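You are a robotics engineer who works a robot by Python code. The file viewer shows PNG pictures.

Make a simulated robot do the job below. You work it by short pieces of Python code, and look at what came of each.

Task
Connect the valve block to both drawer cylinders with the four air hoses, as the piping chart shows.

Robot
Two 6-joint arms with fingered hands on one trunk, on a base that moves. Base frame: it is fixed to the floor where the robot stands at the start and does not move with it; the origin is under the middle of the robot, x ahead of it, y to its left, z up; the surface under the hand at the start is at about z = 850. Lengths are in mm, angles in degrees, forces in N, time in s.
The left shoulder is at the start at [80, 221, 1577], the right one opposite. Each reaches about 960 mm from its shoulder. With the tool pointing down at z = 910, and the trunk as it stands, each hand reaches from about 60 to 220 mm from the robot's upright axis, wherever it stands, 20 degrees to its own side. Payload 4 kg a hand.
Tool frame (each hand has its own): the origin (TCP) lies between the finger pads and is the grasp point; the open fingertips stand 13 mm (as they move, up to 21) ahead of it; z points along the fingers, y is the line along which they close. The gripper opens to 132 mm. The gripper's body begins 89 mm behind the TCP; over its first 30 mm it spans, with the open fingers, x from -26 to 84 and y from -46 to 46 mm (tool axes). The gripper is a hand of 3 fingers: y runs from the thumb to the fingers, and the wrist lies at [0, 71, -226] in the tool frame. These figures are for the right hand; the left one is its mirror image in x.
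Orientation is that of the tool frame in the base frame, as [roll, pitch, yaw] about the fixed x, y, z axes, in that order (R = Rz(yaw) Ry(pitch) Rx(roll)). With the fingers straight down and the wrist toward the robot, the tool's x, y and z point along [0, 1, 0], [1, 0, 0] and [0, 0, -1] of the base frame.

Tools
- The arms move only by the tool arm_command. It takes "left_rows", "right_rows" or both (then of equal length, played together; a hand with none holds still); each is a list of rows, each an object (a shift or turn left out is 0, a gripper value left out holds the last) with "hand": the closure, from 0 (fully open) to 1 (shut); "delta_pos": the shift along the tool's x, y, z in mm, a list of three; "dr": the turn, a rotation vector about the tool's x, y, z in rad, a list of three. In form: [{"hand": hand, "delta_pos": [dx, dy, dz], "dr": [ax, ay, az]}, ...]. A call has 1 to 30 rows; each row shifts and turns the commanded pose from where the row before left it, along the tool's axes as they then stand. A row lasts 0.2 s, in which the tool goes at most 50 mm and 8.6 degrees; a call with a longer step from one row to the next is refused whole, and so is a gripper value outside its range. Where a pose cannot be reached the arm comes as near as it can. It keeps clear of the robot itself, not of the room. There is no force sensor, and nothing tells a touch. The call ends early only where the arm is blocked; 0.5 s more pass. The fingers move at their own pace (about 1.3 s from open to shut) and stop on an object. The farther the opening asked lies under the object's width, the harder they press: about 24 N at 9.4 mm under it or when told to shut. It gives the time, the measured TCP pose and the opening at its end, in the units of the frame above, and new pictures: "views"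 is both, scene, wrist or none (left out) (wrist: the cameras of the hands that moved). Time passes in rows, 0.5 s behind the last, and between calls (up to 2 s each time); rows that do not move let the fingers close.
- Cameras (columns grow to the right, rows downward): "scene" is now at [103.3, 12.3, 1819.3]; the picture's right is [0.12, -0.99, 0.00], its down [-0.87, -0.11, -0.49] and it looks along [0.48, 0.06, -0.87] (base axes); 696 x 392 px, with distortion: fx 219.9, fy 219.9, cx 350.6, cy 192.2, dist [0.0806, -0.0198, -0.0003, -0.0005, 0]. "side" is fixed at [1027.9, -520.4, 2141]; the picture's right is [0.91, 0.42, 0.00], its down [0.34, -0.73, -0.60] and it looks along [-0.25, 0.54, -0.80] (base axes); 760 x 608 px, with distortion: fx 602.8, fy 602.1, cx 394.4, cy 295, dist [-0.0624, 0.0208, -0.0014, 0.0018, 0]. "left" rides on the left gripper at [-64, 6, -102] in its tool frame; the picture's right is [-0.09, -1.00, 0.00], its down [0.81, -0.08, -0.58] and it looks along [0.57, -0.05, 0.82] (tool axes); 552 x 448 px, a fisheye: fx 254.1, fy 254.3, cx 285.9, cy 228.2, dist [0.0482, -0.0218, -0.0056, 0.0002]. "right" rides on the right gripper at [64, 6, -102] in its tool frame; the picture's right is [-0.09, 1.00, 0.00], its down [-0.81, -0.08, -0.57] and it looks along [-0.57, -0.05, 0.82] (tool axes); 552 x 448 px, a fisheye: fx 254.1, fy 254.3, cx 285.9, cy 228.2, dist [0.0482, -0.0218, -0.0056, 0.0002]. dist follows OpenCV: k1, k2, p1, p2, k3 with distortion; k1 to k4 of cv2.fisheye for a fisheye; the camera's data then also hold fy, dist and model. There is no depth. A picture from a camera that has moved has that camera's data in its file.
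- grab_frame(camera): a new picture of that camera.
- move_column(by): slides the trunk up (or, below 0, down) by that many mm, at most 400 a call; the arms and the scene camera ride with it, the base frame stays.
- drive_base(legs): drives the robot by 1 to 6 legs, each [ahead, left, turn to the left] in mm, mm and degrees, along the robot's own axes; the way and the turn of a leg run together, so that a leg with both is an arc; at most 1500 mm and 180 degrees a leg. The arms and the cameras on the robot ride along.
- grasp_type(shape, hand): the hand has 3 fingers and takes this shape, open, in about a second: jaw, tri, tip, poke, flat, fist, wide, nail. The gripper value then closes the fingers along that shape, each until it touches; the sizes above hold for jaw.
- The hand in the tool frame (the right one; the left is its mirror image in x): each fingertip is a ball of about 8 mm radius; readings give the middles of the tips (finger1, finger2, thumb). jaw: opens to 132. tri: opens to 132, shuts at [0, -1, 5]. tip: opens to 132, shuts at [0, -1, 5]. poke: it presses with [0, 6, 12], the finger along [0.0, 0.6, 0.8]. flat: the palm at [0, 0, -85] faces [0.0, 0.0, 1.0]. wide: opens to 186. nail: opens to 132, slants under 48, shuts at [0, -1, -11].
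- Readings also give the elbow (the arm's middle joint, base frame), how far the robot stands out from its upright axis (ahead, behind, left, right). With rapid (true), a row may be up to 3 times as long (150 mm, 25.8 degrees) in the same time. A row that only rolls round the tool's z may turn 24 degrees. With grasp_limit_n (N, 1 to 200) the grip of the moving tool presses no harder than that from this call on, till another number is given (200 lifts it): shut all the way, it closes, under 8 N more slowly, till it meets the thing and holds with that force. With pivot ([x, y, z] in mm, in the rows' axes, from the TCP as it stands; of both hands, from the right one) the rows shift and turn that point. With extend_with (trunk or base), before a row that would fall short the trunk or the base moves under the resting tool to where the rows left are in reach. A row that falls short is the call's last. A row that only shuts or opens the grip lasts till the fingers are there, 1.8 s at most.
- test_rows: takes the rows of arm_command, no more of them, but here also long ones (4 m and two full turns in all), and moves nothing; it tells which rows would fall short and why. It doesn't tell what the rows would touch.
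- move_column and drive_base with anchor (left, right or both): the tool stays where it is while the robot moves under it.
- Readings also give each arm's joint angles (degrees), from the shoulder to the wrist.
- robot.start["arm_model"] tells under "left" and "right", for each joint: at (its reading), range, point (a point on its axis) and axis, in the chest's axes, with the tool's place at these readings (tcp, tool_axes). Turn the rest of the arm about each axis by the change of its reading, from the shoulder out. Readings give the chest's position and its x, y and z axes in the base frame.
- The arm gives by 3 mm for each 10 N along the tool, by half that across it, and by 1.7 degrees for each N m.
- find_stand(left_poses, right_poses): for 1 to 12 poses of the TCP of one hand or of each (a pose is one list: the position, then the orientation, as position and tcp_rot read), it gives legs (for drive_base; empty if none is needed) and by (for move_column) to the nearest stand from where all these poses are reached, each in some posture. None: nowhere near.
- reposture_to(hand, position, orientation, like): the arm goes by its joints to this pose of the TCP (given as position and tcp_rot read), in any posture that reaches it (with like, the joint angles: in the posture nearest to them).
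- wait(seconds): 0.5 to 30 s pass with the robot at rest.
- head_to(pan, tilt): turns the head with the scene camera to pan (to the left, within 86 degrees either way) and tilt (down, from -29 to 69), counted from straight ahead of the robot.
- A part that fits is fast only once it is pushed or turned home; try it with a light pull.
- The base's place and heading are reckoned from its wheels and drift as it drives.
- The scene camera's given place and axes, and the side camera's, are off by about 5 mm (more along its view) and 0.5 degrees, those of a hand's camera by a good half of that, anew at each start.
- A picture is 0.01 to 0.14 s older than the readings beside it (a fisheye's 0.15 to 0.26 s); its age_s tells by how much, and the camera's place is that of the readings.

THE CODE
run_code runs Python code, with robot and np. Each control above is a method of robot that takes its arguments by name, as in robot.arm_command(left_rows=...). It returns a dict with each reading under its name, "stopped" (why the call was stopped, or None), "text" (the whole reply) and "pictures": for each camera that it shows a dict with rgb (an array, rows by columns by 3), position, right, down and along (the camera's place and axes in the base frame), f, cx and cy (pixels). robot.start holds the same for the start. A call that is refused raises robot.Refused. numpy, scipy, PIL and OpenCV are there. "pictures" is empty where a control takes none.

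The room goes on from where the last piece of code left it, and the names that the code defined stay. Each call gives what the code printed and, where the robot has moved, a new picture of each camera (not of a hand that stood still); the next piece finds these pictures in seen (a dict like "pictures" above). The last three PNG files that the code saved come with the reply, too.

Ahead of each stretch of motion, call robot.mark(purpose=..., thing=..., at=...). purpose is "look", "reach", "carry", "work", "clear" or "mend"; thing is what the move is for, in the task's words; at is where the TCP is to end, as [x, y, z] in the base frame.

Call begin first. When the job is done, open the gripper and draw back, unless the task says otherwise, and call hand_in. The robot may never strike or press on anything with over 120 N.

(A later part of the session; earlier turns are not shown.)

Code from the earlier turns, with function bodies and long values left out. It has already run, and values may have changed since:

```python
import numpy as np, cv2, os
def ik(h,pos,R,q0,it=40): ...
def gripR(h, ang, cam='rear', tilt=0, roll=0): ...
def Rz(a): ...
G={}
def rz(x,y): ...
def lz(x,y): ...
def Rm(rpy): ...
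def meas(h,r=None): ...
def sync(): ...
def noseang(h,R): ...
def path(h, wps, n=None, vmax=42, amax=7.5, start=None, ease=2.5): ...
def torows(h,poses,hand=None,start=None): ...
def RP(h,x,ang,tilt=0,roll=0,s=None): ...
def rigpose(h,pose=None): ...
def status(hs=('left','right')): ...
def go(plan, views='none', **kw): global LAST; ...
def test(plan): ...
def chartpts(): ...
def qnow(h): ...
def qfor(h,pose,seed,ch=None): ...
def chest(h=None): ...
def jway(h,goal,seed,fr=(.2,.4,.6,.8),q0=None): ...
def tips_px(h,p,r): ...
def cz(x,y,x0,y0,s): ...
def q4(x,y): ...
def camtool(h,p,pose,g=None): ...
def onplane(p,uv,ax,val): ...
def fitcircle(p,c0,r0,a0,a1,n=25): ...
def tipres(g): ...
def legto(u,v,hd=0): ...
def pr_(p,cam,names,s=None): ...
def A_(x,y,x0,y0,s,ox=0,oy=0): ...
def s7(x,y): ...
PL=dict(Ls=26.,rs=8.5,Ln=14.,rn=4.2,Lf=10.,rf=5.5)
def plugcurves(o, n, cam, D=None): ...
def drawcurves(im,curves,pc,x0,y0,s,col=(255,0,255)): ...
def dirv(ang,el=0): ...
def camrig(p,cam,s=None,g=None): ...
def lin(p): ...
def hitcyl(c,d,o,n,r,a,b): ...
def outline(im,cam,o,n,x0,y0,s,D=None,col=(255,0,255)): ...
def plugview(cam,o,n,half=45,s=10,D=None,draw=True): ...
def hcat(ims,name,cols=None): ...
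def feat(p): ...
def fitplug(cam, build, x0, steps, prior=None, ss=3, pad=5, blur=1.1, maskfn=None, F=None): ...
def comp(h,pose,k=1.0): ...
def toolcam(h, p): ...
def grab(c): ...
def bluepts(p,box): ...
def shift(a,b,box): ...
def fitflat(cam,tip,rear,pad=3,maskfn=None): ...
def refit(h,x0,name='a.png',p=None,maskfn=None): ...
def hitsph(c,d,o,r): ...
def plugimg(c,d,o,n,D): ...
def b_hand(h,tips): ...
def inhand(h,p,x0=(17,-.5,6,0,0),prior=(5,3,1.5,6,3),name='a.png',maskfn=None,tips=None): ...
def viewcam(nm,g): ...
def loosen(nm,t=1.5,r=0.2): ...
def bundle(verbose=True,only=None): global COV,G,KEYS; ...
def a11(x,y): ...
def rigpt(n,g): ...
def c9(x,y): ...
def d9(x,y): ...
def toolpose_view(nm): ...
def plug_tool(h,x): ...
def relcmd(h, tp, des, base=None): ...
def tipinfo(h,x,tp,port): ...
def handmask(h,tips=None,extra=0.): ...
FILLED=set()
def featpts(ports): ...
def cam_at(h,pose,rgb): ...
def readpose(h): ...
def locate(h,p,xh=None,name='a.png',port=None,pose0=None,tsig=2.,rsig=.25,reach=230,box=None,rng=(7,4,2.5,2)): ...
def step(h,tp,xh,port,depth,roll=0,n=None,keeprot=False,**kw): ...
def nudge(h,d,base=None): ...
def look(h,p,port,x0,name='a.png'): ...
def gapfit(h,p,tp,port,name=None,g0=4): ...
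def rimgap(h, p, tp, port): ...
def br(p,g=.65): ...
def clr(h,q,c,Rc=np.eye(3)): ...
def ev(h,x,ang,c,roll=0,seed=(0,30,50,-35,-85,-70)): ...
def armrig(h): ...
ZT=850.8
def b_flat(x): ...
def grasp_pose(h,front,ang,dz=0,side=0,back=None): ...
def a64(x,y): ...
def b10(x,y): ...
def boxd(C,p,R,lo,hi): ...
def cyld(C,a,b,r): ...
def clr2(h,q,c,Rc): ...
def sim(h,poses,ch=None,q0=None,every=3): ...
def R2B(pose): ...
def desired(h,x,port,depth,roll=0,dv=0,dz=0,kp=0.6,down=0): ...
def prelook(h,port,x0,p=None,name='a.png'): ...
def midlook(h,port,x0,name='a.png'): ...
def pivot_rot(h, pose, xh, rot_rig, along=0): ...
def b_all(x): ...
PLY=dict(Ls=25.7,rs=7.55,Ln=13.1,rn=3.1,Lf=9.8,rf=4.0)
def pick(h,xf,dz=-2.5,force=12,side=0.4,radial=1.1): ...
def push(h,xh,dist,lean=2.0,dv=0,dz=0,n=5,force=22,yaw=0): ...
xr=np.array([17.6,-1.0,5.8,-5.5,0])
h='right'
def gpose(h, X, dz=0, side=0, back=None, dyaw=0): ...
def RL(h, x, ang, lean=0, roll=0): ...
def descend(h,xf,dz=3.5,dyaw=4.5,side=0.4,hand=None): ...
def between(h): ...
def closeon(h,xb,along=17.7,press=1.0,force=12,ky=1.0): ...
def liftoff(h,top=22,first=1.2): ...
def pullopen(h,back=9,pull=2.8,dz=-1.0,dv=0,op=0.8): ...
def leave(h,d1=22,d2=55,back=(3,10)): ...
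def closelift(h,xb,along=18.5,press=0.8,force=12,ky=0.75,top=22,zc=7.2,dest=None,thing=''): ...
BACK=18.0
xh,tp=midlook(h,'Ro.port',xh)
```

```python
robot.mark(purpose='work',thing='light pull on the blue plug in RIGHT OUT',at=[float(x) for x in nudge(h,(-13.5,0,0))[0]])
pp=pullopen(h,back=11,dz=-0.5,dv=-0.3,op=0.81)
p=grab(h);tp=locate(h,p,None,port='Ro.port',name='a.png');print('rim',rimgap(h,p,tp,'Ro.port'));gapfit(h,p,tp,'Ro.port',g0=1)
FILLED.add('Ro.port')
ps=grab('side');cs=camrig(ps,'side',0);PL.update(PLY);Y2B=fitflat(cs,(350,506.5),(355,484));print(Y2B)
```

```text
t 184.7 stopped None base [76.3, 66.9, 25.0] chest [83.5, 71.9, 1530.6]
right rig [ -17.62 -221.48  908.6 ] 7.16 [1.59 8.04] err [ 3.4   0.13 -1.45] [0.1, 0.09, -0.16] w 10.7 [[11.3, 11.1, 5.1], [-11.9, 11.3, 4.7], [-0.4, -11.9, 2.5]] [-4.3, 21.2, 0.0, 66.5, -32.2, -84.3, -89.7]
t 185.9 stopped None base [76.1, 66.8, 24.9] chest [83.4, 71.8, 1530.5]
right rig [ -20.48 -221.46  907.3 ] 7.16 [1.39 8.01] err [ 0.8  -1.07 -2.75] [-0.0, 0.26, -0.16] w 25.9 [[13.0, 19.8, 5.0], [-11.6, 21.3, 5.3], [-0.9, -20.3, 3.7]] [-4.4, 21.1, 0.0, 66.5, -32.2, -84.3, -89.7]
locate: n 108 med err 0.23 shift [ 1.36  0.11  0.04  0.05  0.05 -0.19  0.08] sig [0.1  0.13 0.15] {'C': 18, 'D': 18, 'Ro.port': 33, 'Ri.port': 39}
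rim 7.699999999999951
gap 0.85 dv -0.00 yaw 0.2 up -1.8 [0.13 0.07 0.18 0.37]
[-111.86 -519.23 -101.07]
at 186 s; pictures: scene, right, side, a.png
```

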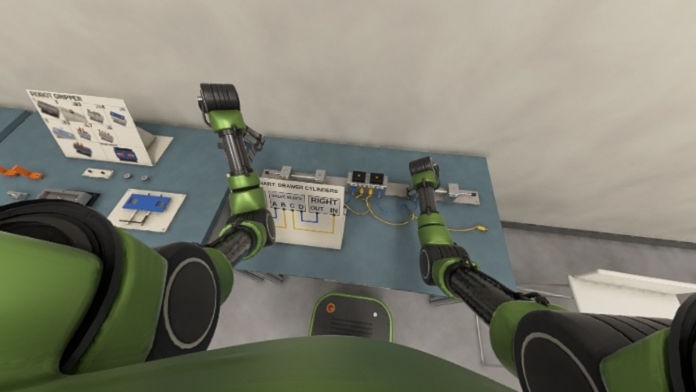

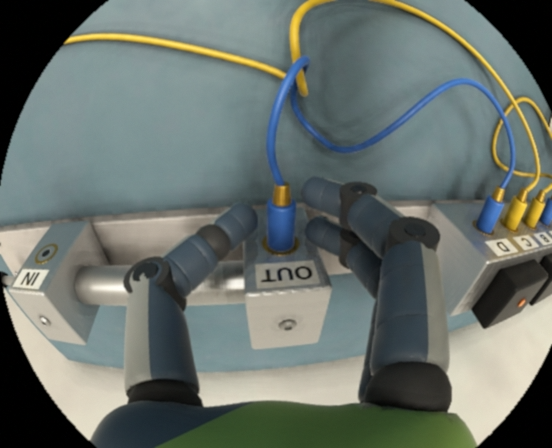

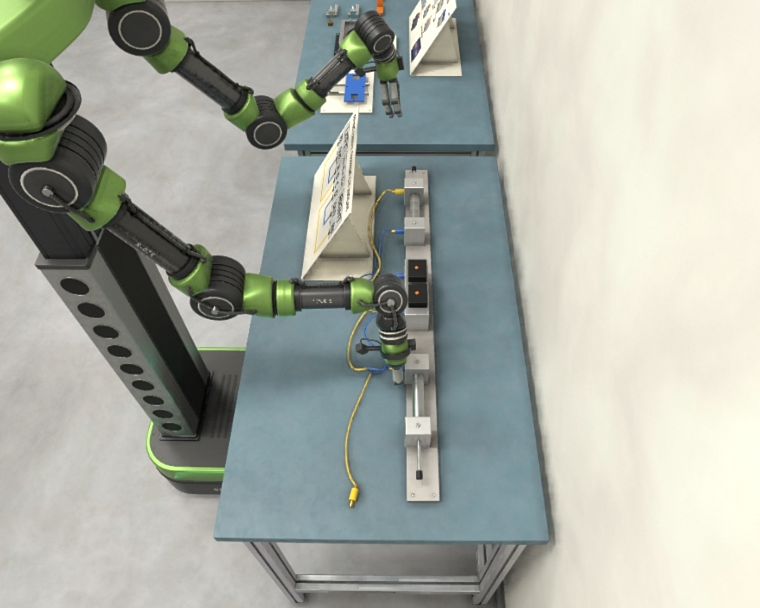

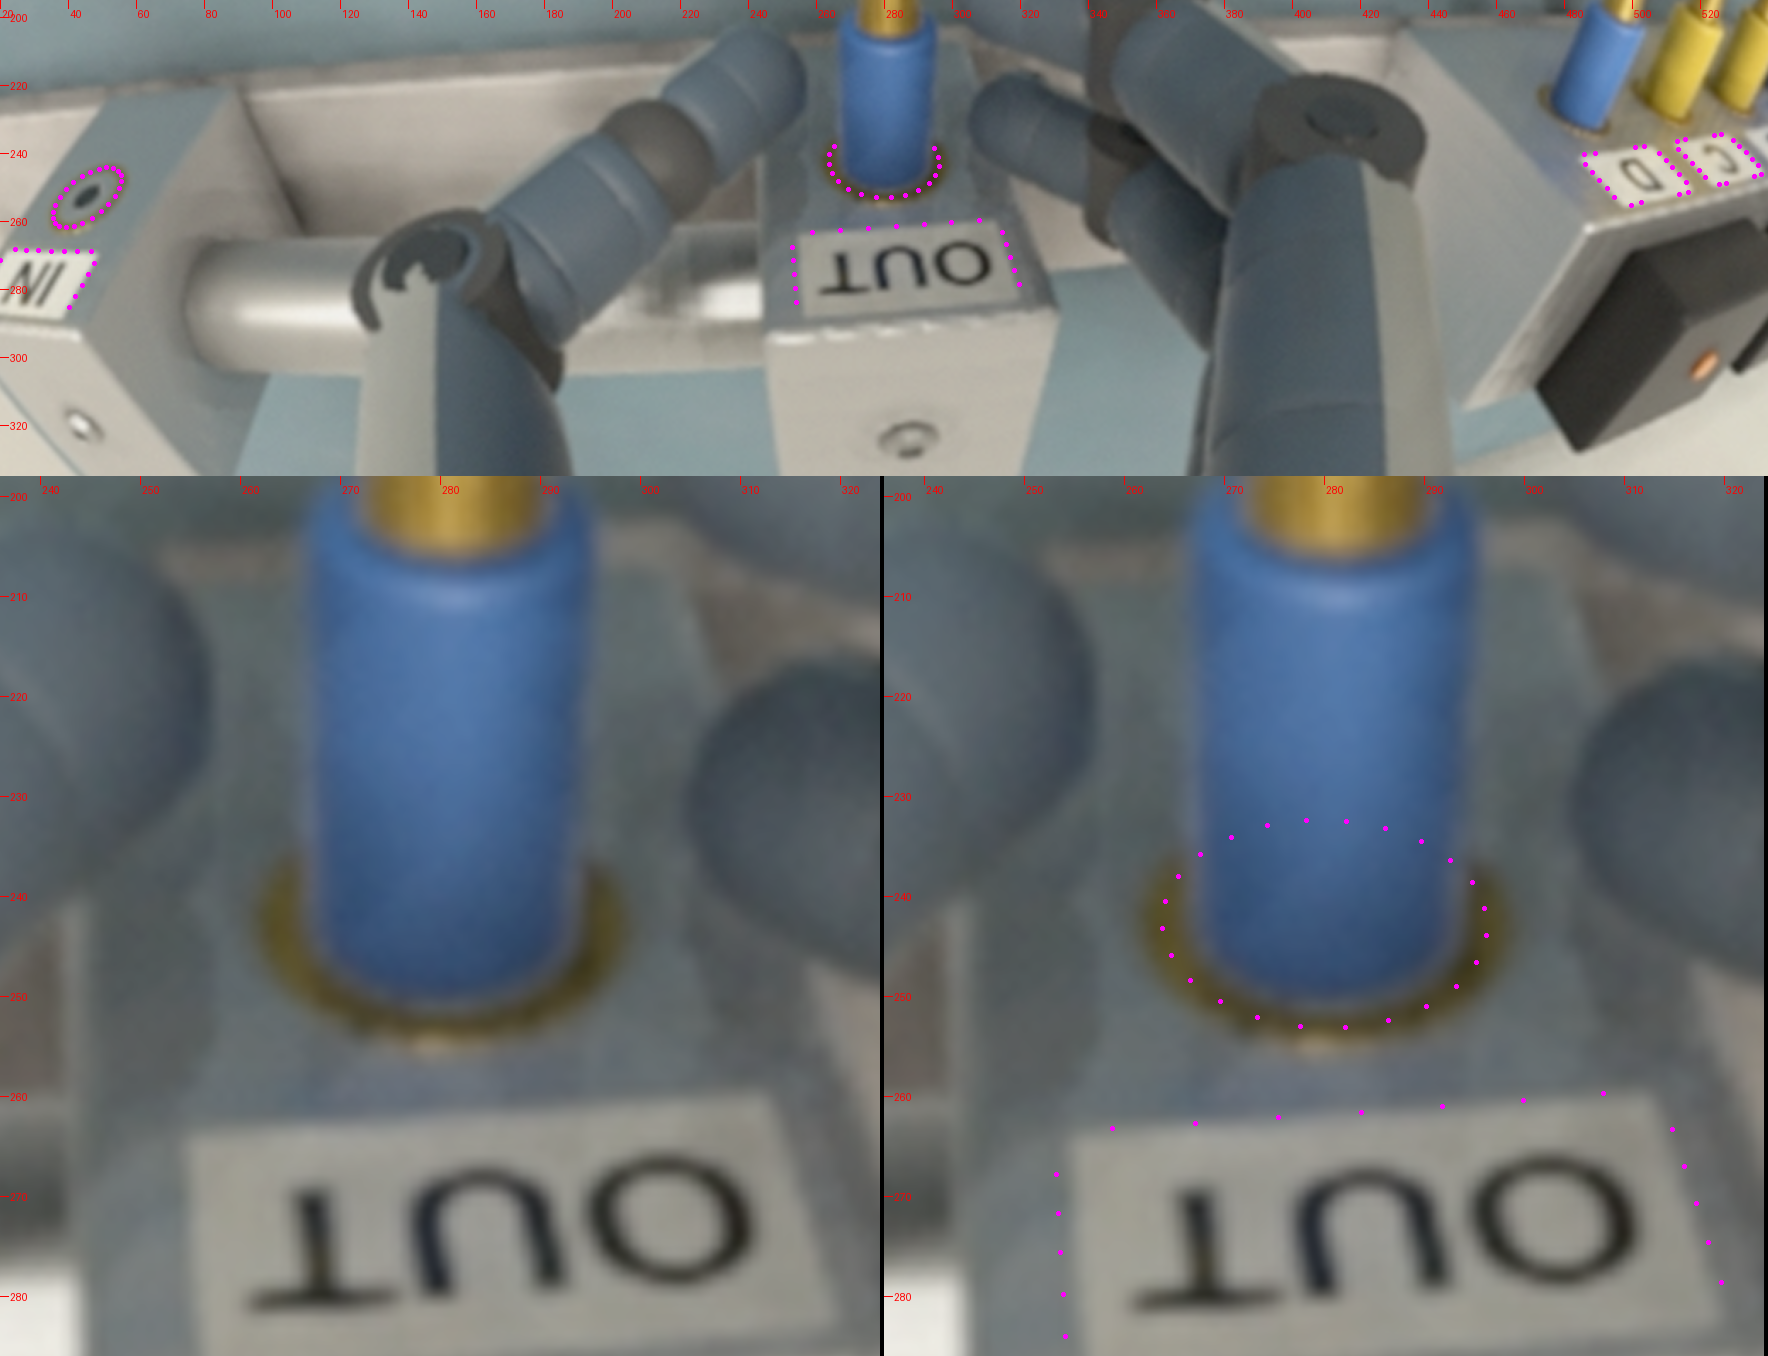

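```python
GROLL=5
def gpose(h,X,dz=0,side=0,back=None,dyaw=0,roll=None):
    roll=GROLL if roll is None else roll
    R=gripR(h,X[2]+dyaw);x=np.array([X[0],X[1],ZT+14+dz])-(BACK if back is None else back)*dirv(X[2])+(side-5.5*np.sin(np.radians(roll)))*R[:,1]
    return RP(h,x,X[2]+dyaw,0,roll)
c,Rc=chest(h)
for dzc in(0,-15,-25):
  for roll in(0,4,6,8):
    print(dzc,roll,[ (lambda r:(r[0].round(0).tolist(),round(r[1],1)))(ik(h,(gpose(h,Y2B,dz=dz,dyaw=4.5,roll=roll)[0]-c-[0,0,dzc])@Rc,Rc.T@gpose(h,Y2B,dz=dz,dyaw=4.5,roll=roll)[1],[29,33,45,-15,-105,-24],120)) for dz in(-2,32)])
g0=gpose(h,Y2B,dz=32,dyaw=4.5)
w=[leave(h,d1=24)[0],RL(h,(-45,-270,955),-8,4,8),RL(h,(-85,-400,950),-50,16,4),RL(h,(-104,-485,922),-86,9,3),g0]
pl=path(h,w,vmax=36,amax=8,ease=2);print(len(pl));qr=sim(h,pl,every=1)
test({h:(pl+[nudge(h,(0,0,-17),g0),nudge(h,(0,0,-35),g0)],)})
```

```text
0 0 [([29.0, 43.0, 21.0, -15.0, -101.0, -21.0], np.float64(11.5)), ([29.0, 40.0, 33.0, -15.0, -109.0, -23.0], np.float64(0.0))]
0 4 [([30.0, 40.0, 27.0, -14.0, -100.0, -22.0], np.float64(0.0)), ([30.0, 34.0, 43.0, -15.0, -110.0, -25.0], np.float64(0.0))]
0 6 [([30.0, 36.0, 34.0, -13.0, -101.0, -23.0], np.float64(0.0)), ([30.0, 32.0, 47.0, -14.0, -110.0, -25.0], np.float64(0.0))]
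0 8 [([31.0, 33.0, 39.0, -13.0, -102.0, -24.0], np.float64(0.0)), ([31.0, 30.0, 51.0, -13.0, -110.0, -26.0], np.float64(0.0))]
-15 0 [([29.0, 46.0, 16.0, -15.0, -100.0, -20.0], np.float64(0.0)), ([29.0, 37.0, 39.0, -16.0, -113.0, -24.0], np.float64(0.0))]
-15 4 [([30.0, 36.0, 36.0, -14.0, -105.0, -23.0], np.float64(0.0)), ([30.0, 33.0, 48.0, -15.0, -114.0, -25.0], np.float64(0.0))]
-15 6 [([30.0, 34.0, 41.0, -14.0, -106.0, -24.0], np.float64(0.0)), ([30.0, 31.0, 51.0, -14.0, -113.0, -26.0], np.float64(0.0))]
-15 8 [([31.0, 32.0, 45.0, -13.0, -106.0, -24.0], np.float64(0.0)), ([31.0, 29.0, 55.0, -14.0, -113.0, -26.0], np.float64(0.0))]
-25 0 [([29.0, 42.0, 27.0, -15.0, -106.0, -22.0], np.float64(0.0)), ([29.0, 36.0, 43.0, -16.0, -115.0, -25.0], np.float64(4.8))]
-25 4 [([30.0, 35.0, 40.0, -14.0, -108.0, -24.0], np.float64(0.0)), ([30.0, 32.0, 51.0, -15.0, -115.0, -26.0], np.float64(4.3))]
-25 6 [([30.0, 33.0, 44.0, -14.0, -108.0, -25.0], np.float64(0.0)), ([30.0, 30.0, 54.0, -15.0, -115.0, -26.0], np.float64(2.2))]
-25 8 [([31.0, 31.0, 48.0, -13.0, -108.0, -25.0], np.float64(0.0)), ([31.0, 29.0, 57.0, -14.0, -115.0, -27.0], np.float64(0.0))]
16
0 [ -22. -221.  922.] [ -5.  20.  70. -32. -87. -91.] err 0.0 chart wr 230
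1 [ -28. -232.  942.] [ -3.  19.  75. -32. -91. -91.] err 0.0 chart wr 243
2 [ -40. -259.  954.] [ -0.  17.  80. -32. -95. -88.] err 0.0 chart wr 268
3 [ -50. -283.  955.] [  3.  16.  82. -32. -98. -83.] err 0.0 chart wr 290
4 [ -59. -308.  955.] [  6.  14.  84. -31. -99. -79.] err 0.0 chart wr 313
5 [ -67. -333.  954.] [   9.   13.   85.  -30. -100.  -74.] err 0.0 chart elb 330
6 [ -74. -357.  953.] [  12.   13.   86.  -29. -101.  -69.] err 0.0 chart elb 343
7 [ -80. -380.  951.] [  15.   12.   86.  -27. -102.  -64.] err 0.0 chart elb 355
8 [ -85. -402.  950.] [  18.   12.   86.  -26. -103.  -59.] err 0.0 chart elb 366
9 [ -90. -422.  947.] [  21.   14.   83.  -24. -106.  -55.] err 0.0 chart elb 376
10 [ -95. -442.  942.] [  23.   17.   79.  -23. -108.  -50.] err 0.0 chart elb 388
11 [ -98. -461.  935.] [  26.   20.   74.  -21. -110.  -45.] err 0.0 chart elb 400
12 [-102. -477.  927.] [  28.   23.   68.  -18. -111.  -40.] err 0.0 chart elb 411
13 [-105. -490.  917.] [  29.   26.   61.  -16. -112.  -33.] err 0.0 chart elb 421
14 [-108. -498.  903.] [  30.   31.   51.  -15. -111.  -27.] err 0.0 chart elb 429
15 [-109. -502.  897.] [  30.   33.   45.  -14. -110.  -25.] err 0.0 chart elb 433
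every row is in reach
right fingertips at the last pose, as now bent (base frame): [[776.0, -146.0, 855.0], [784.0, -169.0, 855.0], [741.0, -171.0, 853.0]]
at 186 s; pictures: scene, side
```

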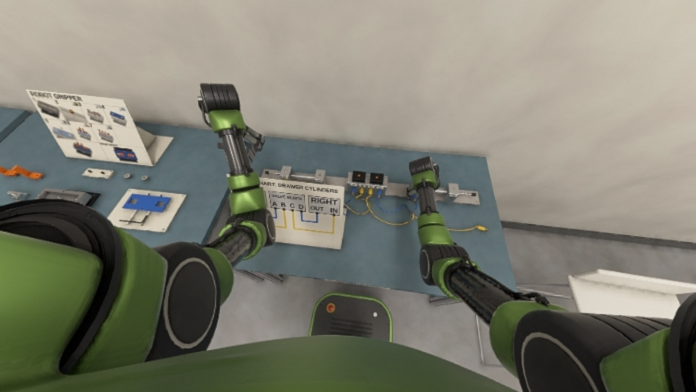

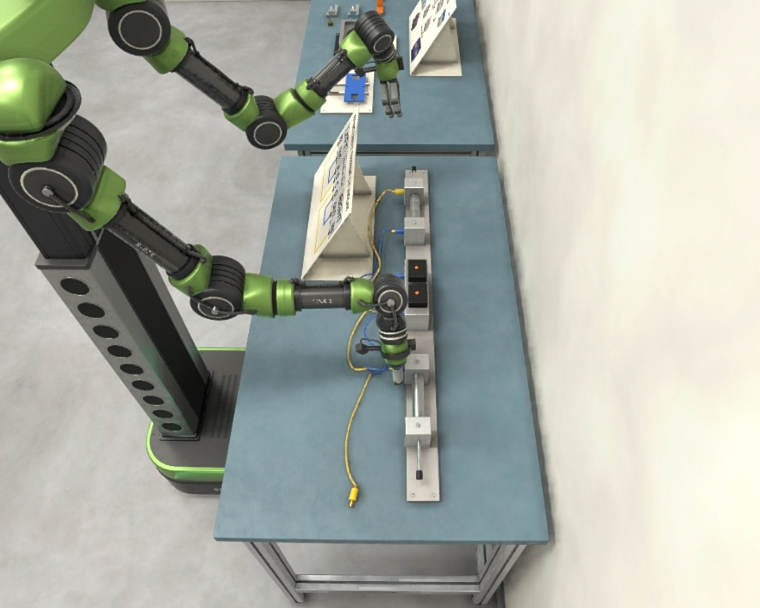

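```python
GROLL=4.5;g0=gpose(h,Y2B,dz=32,dyaw=4.5);w[-1]=g0
pl=path(h,w,vmax=36,amax=8,ease=2)
robot.mark(purpose='reach',thing='free plug of the second yellow air hose (for RIGHT IN)',at=[float(x) for x in gpose(h,Y2B)[0]])
go({h:(pl,)})
xf=refit(h,Y2B,p=grab(h))
```

```text
t 190.4 stopped None base [76.2, 66.8, 24.9] chest [84.0, 70.1, 1529.3]
right rig [-109.82 -501.98  894.1 ] -96.64 [ 4.08 -0.37] err [-0.69 -0.84 -2.7 ] [-0.03, 0.41, -0.07] w 25.9 [[13.0, 19.8, 5.0], [-11.6, 21.3, 5.3], [-0.9, -20.3, 3.7]] [30.3, 34.2, 0.0, 42.6, -14.3, -109.6, -24.6]
flat [-110.46 -518.38 -101.94] [0.04 0.07 0.14]
at 190 s; pictures: scene, right, side, a.png
```

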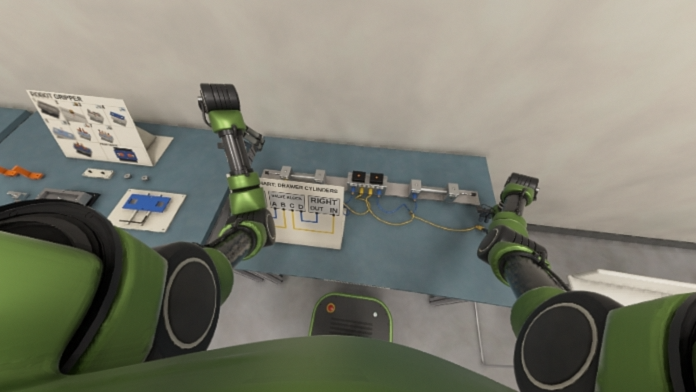

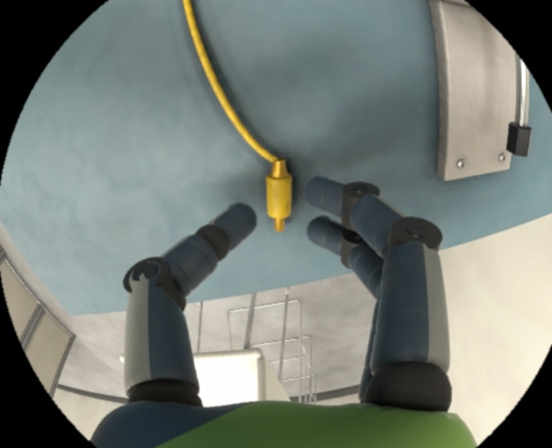

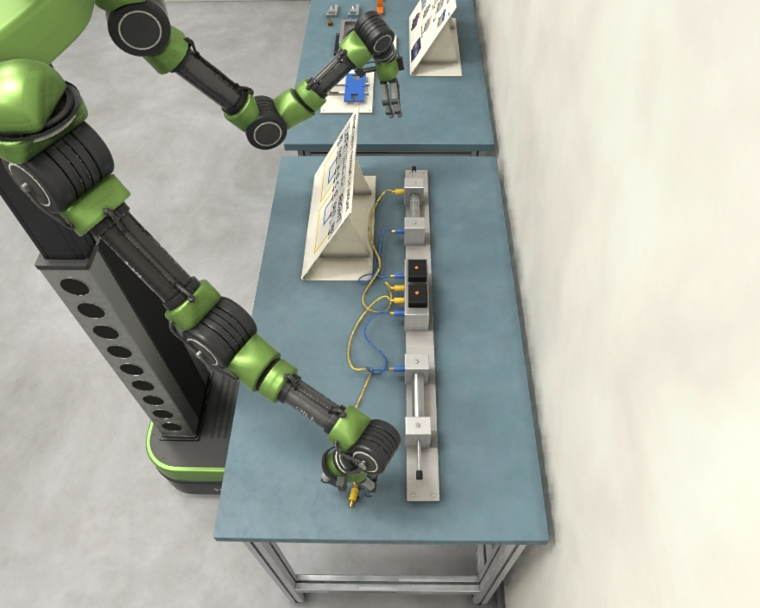

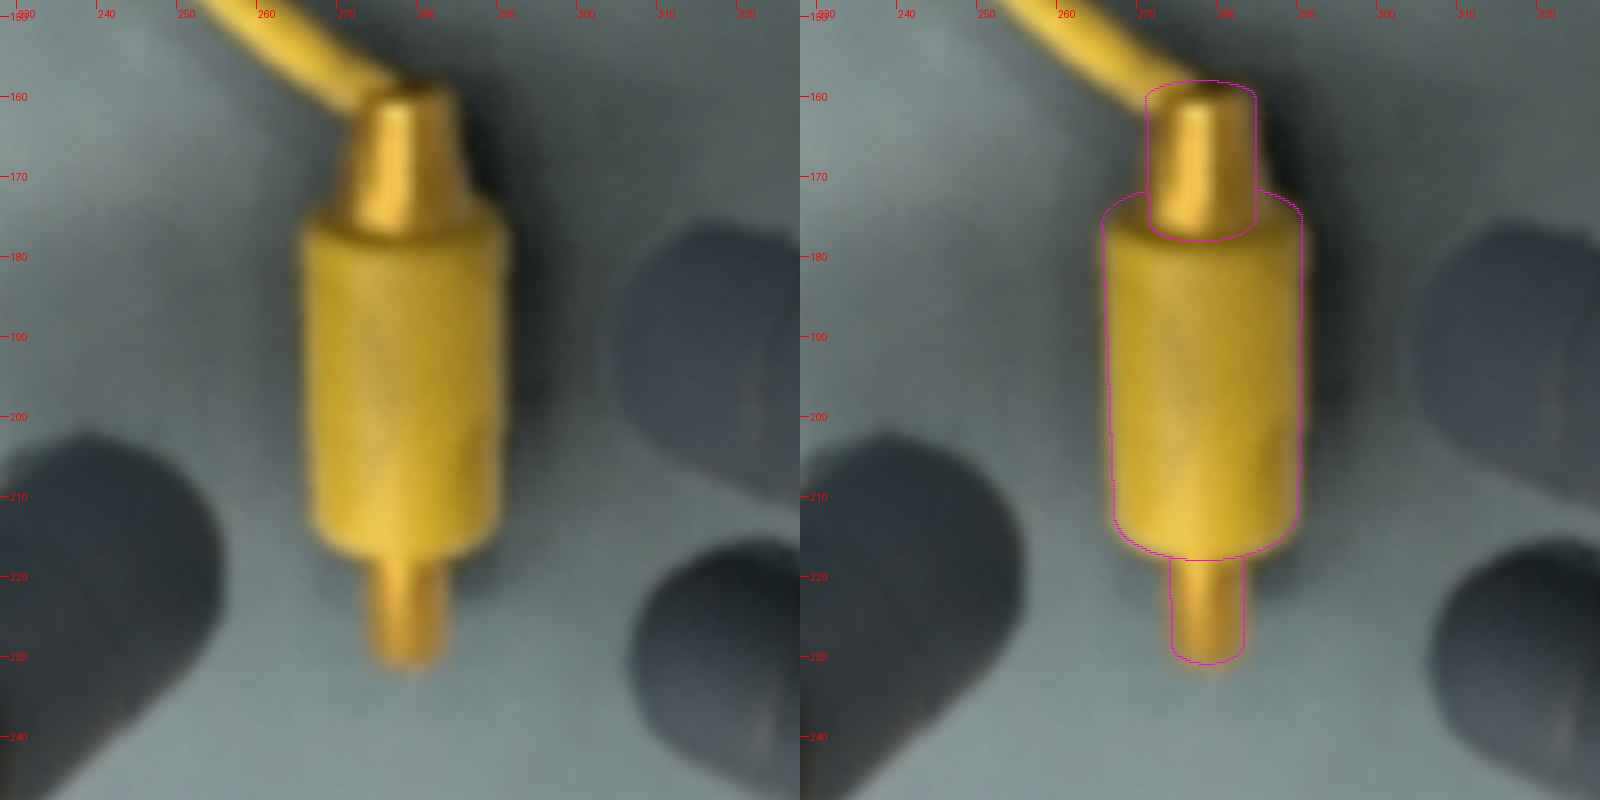

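```python
BACK=18.5
xb=descend(h,xf,side=-0.6,dz=4);print('z0',readpose(h)[0][2]-(ZT+7.5))
```

```text
aim [-107.65 -500.15  868.8 ]
t 191.5 stopped None base [76.2, 66.8, 24.9] chest [84.1, 70.1, 1529.3]
right rig [-107.27 -500.09  869.3 ] -97.44 [ 4.2  -0.25] err [-0.31 -0.54 -1.93] [0.17, 0.75, -0.06] w 25.9 [[13.0, 19.8, 5.0], [-11.6, 21.3, 5.3], [-0.9, -20.3, 3.7]] [30.2, 38.0, 0.0, 31.1, -13.0, -102.2, -21.8]
in hand [ 20.58  -3.15  10.35  -4.52   0.19  19.8   21.3  -20.3 ] [0.15 0.05 0.21 0.13 0.34 1.   1.   1.  ]
z0 11.0
at 191 s; pictures: scene, right, side, a.png
```

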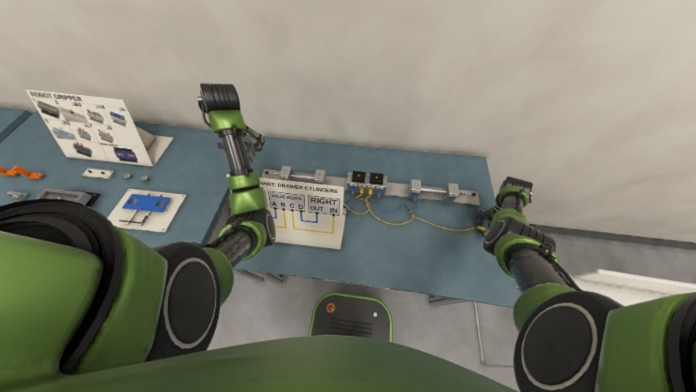

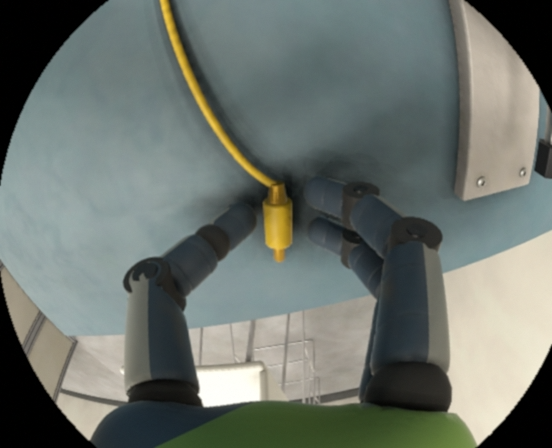

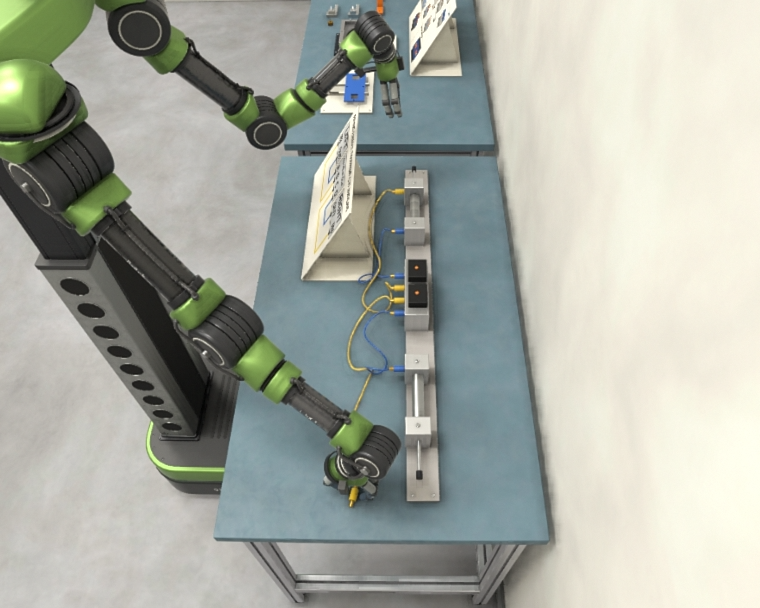

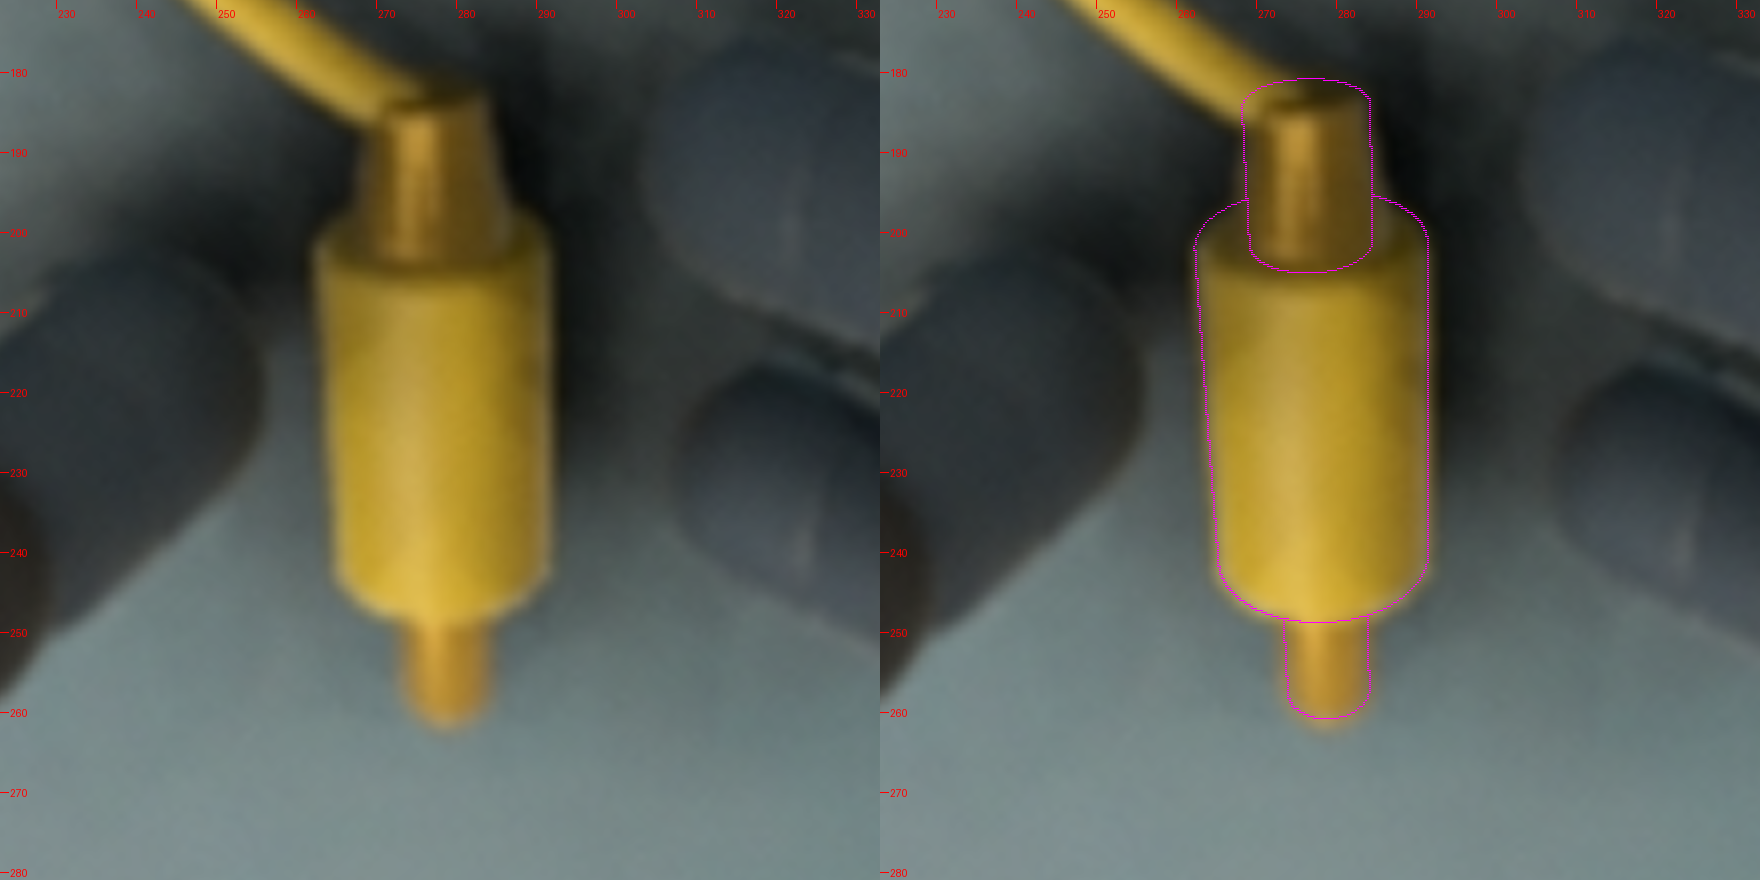

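```python
goal=R2B(desired(h,xr,'Ri.port',-8,roll=8,dz=1))
xh=closelift(h,xb,along=18.6,zc=7.2,press=1.3,ky=0.6,top=18,dest=goal[0],thing='second yellow air hose plug to RIGHT IN')
```

```text
t 193.8 stopped None base [76.2, 66.8, 24.9] chest [83.2, 69.7, 1530.0]
right rig [-108.6  -502.45  865.6 ] -97.54 [ 4.57 -0.5 ] err [-0.   -1.   -1.18] [0.1, 0.31, -0.16] w 11.3 [[11.8, 11.1, 4.9], [-11.7, 12.0, 4.7], [0.3, -12.9, 2.8]] [30.4, 38.5, 0.0, 29.4, -13.2, -100.7, -21.5]
in hand [ 17.76  -1.29   7.29  -3.96   1.58  12.03  13.32 -15.13] [0.18 0.05 0.22 0.14 0.47 0.07 0.14 0.1 ]
t 195.4 stopped None base [76.2, 66.8, 24.9] chest [83.5, 69.2, 1530.9]
right rig [-109.47 -501.48  881.2 ] -97.54 [ 4.65 -0.62] err [-1.2  -0.5  -3.58] [0.03, 0.18, -0.16] w 10.2 [[11.8, 11.1, 4.9], [-11.7, 12.0, 4.7], [0.3, -12.9, 2.8]] [30.4, 34.8, 0.0, 39.2, -13.5, -106.5, -22.9]
in hand [ 17.97  -0.98   6.97  -4.05   2.37  10.65  12.5  -13.1 ] [0.12 0.05 0.16 0.16 0.35 0.09 0.14 0.11]
at 195 s; pictures: scene, right, side, b.png, a.png
```

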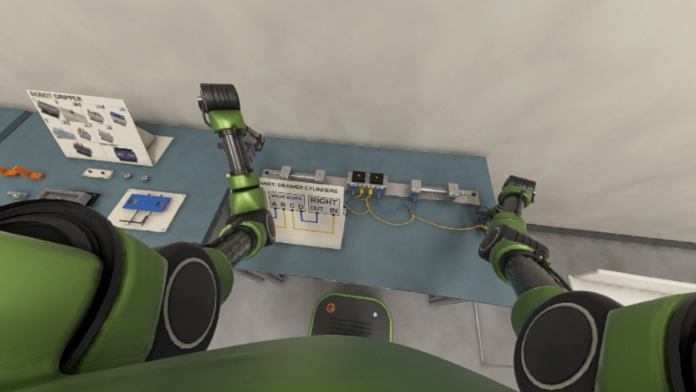

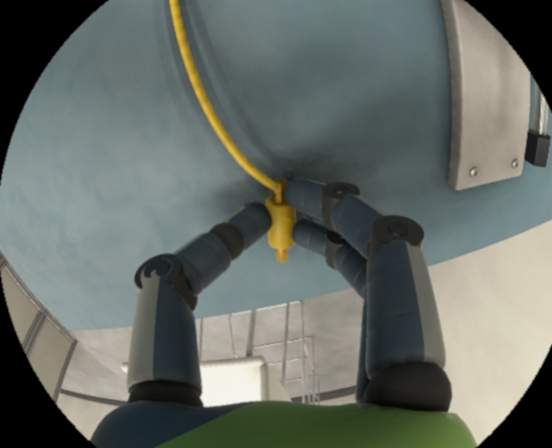

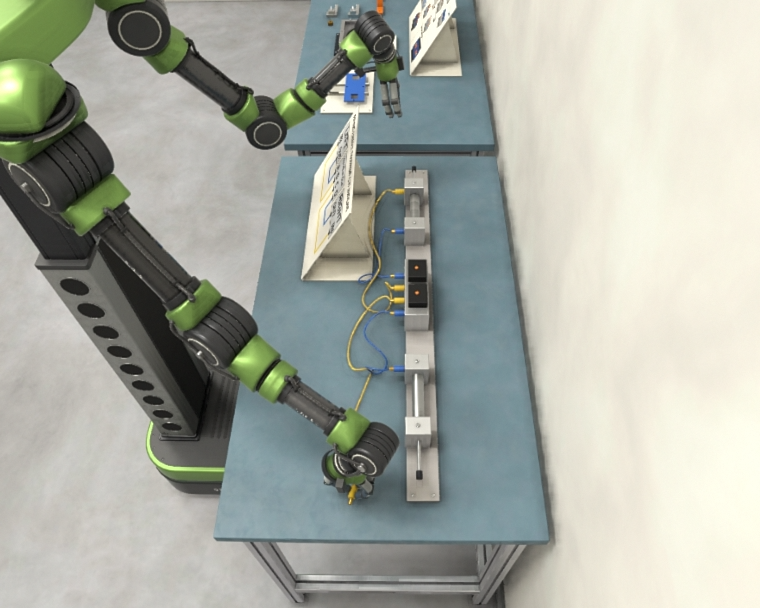

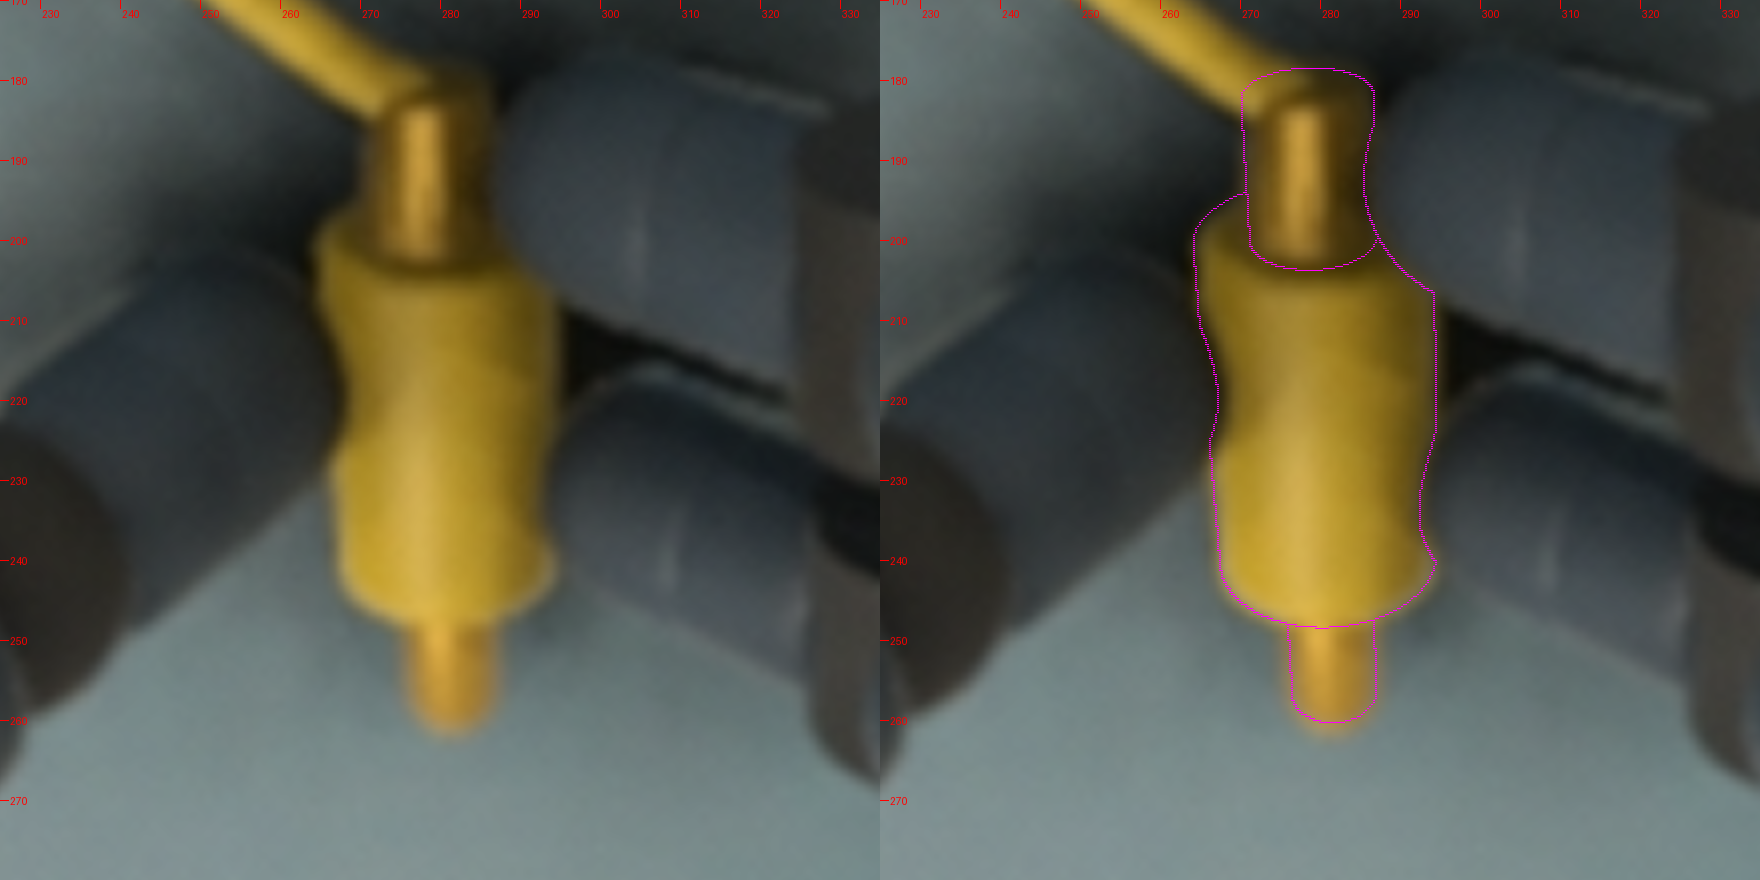

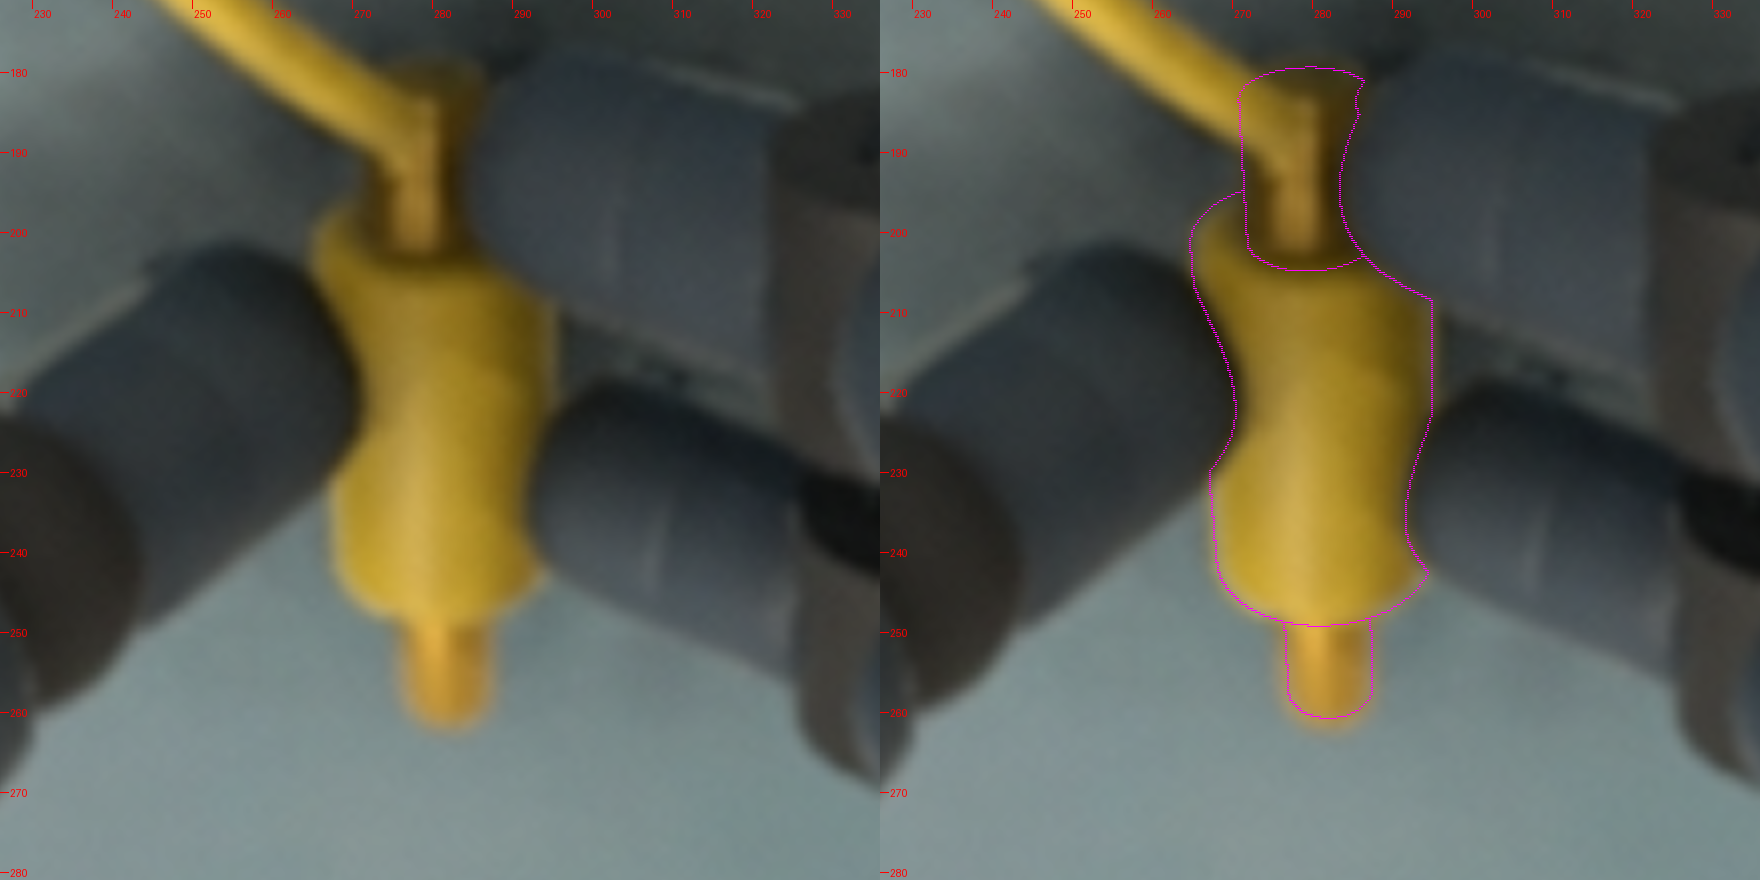

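```python
xh_=np.array(xh);xh_[0]=17.3;xh_[2]=6.0;xh_[4]=0.8
goal=R2B(desired(h,xh_,'Ri.port',-8,roll=8,dz=1));print(rigpose(h,goal))
goal=(goal[0]+Rz(G['a2'])@[-0.5,0.8,2.0],goal[1])
wc=[RL(h,(-108,-495,900),-88,3,5),RL(h,(-100,-455,920),-55,8,6),RL(h,(-76,-408,922),-20,2,8),RP(h,(-55,-386,915),-2,0,8),goal]
plc=path(h,wc,vmax=30,amax=7.5,ease=2);print(len(plc));sim(h,plc,every=2)
r=robot.test_rows(right_rows=torows(h,plc));print(r['text'][:60])
if r['text'].startswith('every row'):
    robot.mark(purpose='carry',thing='second yellow air hose plug to RIGHT IN',at=[float(x) for x in goal[0]])
    go({h:(plc,)},grasp_limit_n=12)
    xh,tp=prelook(h,'Ri.port',xh_)
```

```text
(array([ -38.48, -381.08,  908.59]), np.float64(3.95), array([0.48, 7.99]))
16
0 [-108. -500.  889.] [  30.   33.   44.  -15. -108.  -26.] err 0.0 chart elb 432
2 [-108. -490.  905.] [  29.   26.   58.  -20. -109.  -39.] err 0.0 chart elb 418
4 [-105. -472.  915.] [  27.   21.   68.  -24. -106.  -51.] err 0.0 chart elb 404
6 [ -99. -454.  920.] [  24.   18.   73.  -26. -101.  -62.] err 0.0 chart elb 392
8 [ -91. -436.  921.] [ 21.  18.  74. -29. -97. -73.] err 0.0 chart elb 379
10 [ -80. -416.  922.] [ 19.  18.  73. -31. -93. -83.] err 0.0 chart elb 366
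12 [ -68. -397.  920.] [ 16.  19.  72. -32. -88. -93.] err 0.0 chart elb 354
14 [ -47. -382.  913.] [  14.   21.   68.  -31.  -80. -102.] err 0.0 chart elb 343
15 [ -39. -380.  911.] [  13.   21.   67.  -31.  -78. -103.] err 0.0 chart elb 342
every row is in reach
right fingertips at the last pose, as 
t 199.2 stopped None base [76.2, 66.8, 24.9] chest [83.3, 69.7, 1530.9]
right rig [ -38.29 -379.69  907.3 ] 3.76 [0.24 8.4 ] err [ 0.37  0.83 -3.29] [0.27, 0.42, -0.18] w 10.1 [[11.8, 11.1, 4.9], [-11.7, 12.0, 4.7], [0.3, -12.9, 2.8]] [13.6, 21.7, 0.0, 65.7, -30.6, -78.1, -103.1]
in hand [ 17.88  -0.8    6.43  -4.11   0.48  10.98  12.45 -12.52] [0.09 0.04 0.11 0.11 0.24 0.06 0.11 0.08]
locate: n 54 med err 0.13 shift [-1.78 -0.29  1.4  -0.11 -0.03 -0.82  0.07] sig [0.57 0.15 0.56] {'Ro.port': 17, 'Ri.port': 37}
tool [ -40.06 -379.98  908.7 ] read [ -38.29 -379.69  907.3 ]
tip - port [-9.02  0.85  0.67] plug yaw -1.0 up -0.2 front finger u -20.8
at 199 s; pictures: scene, right, side, a.png
```

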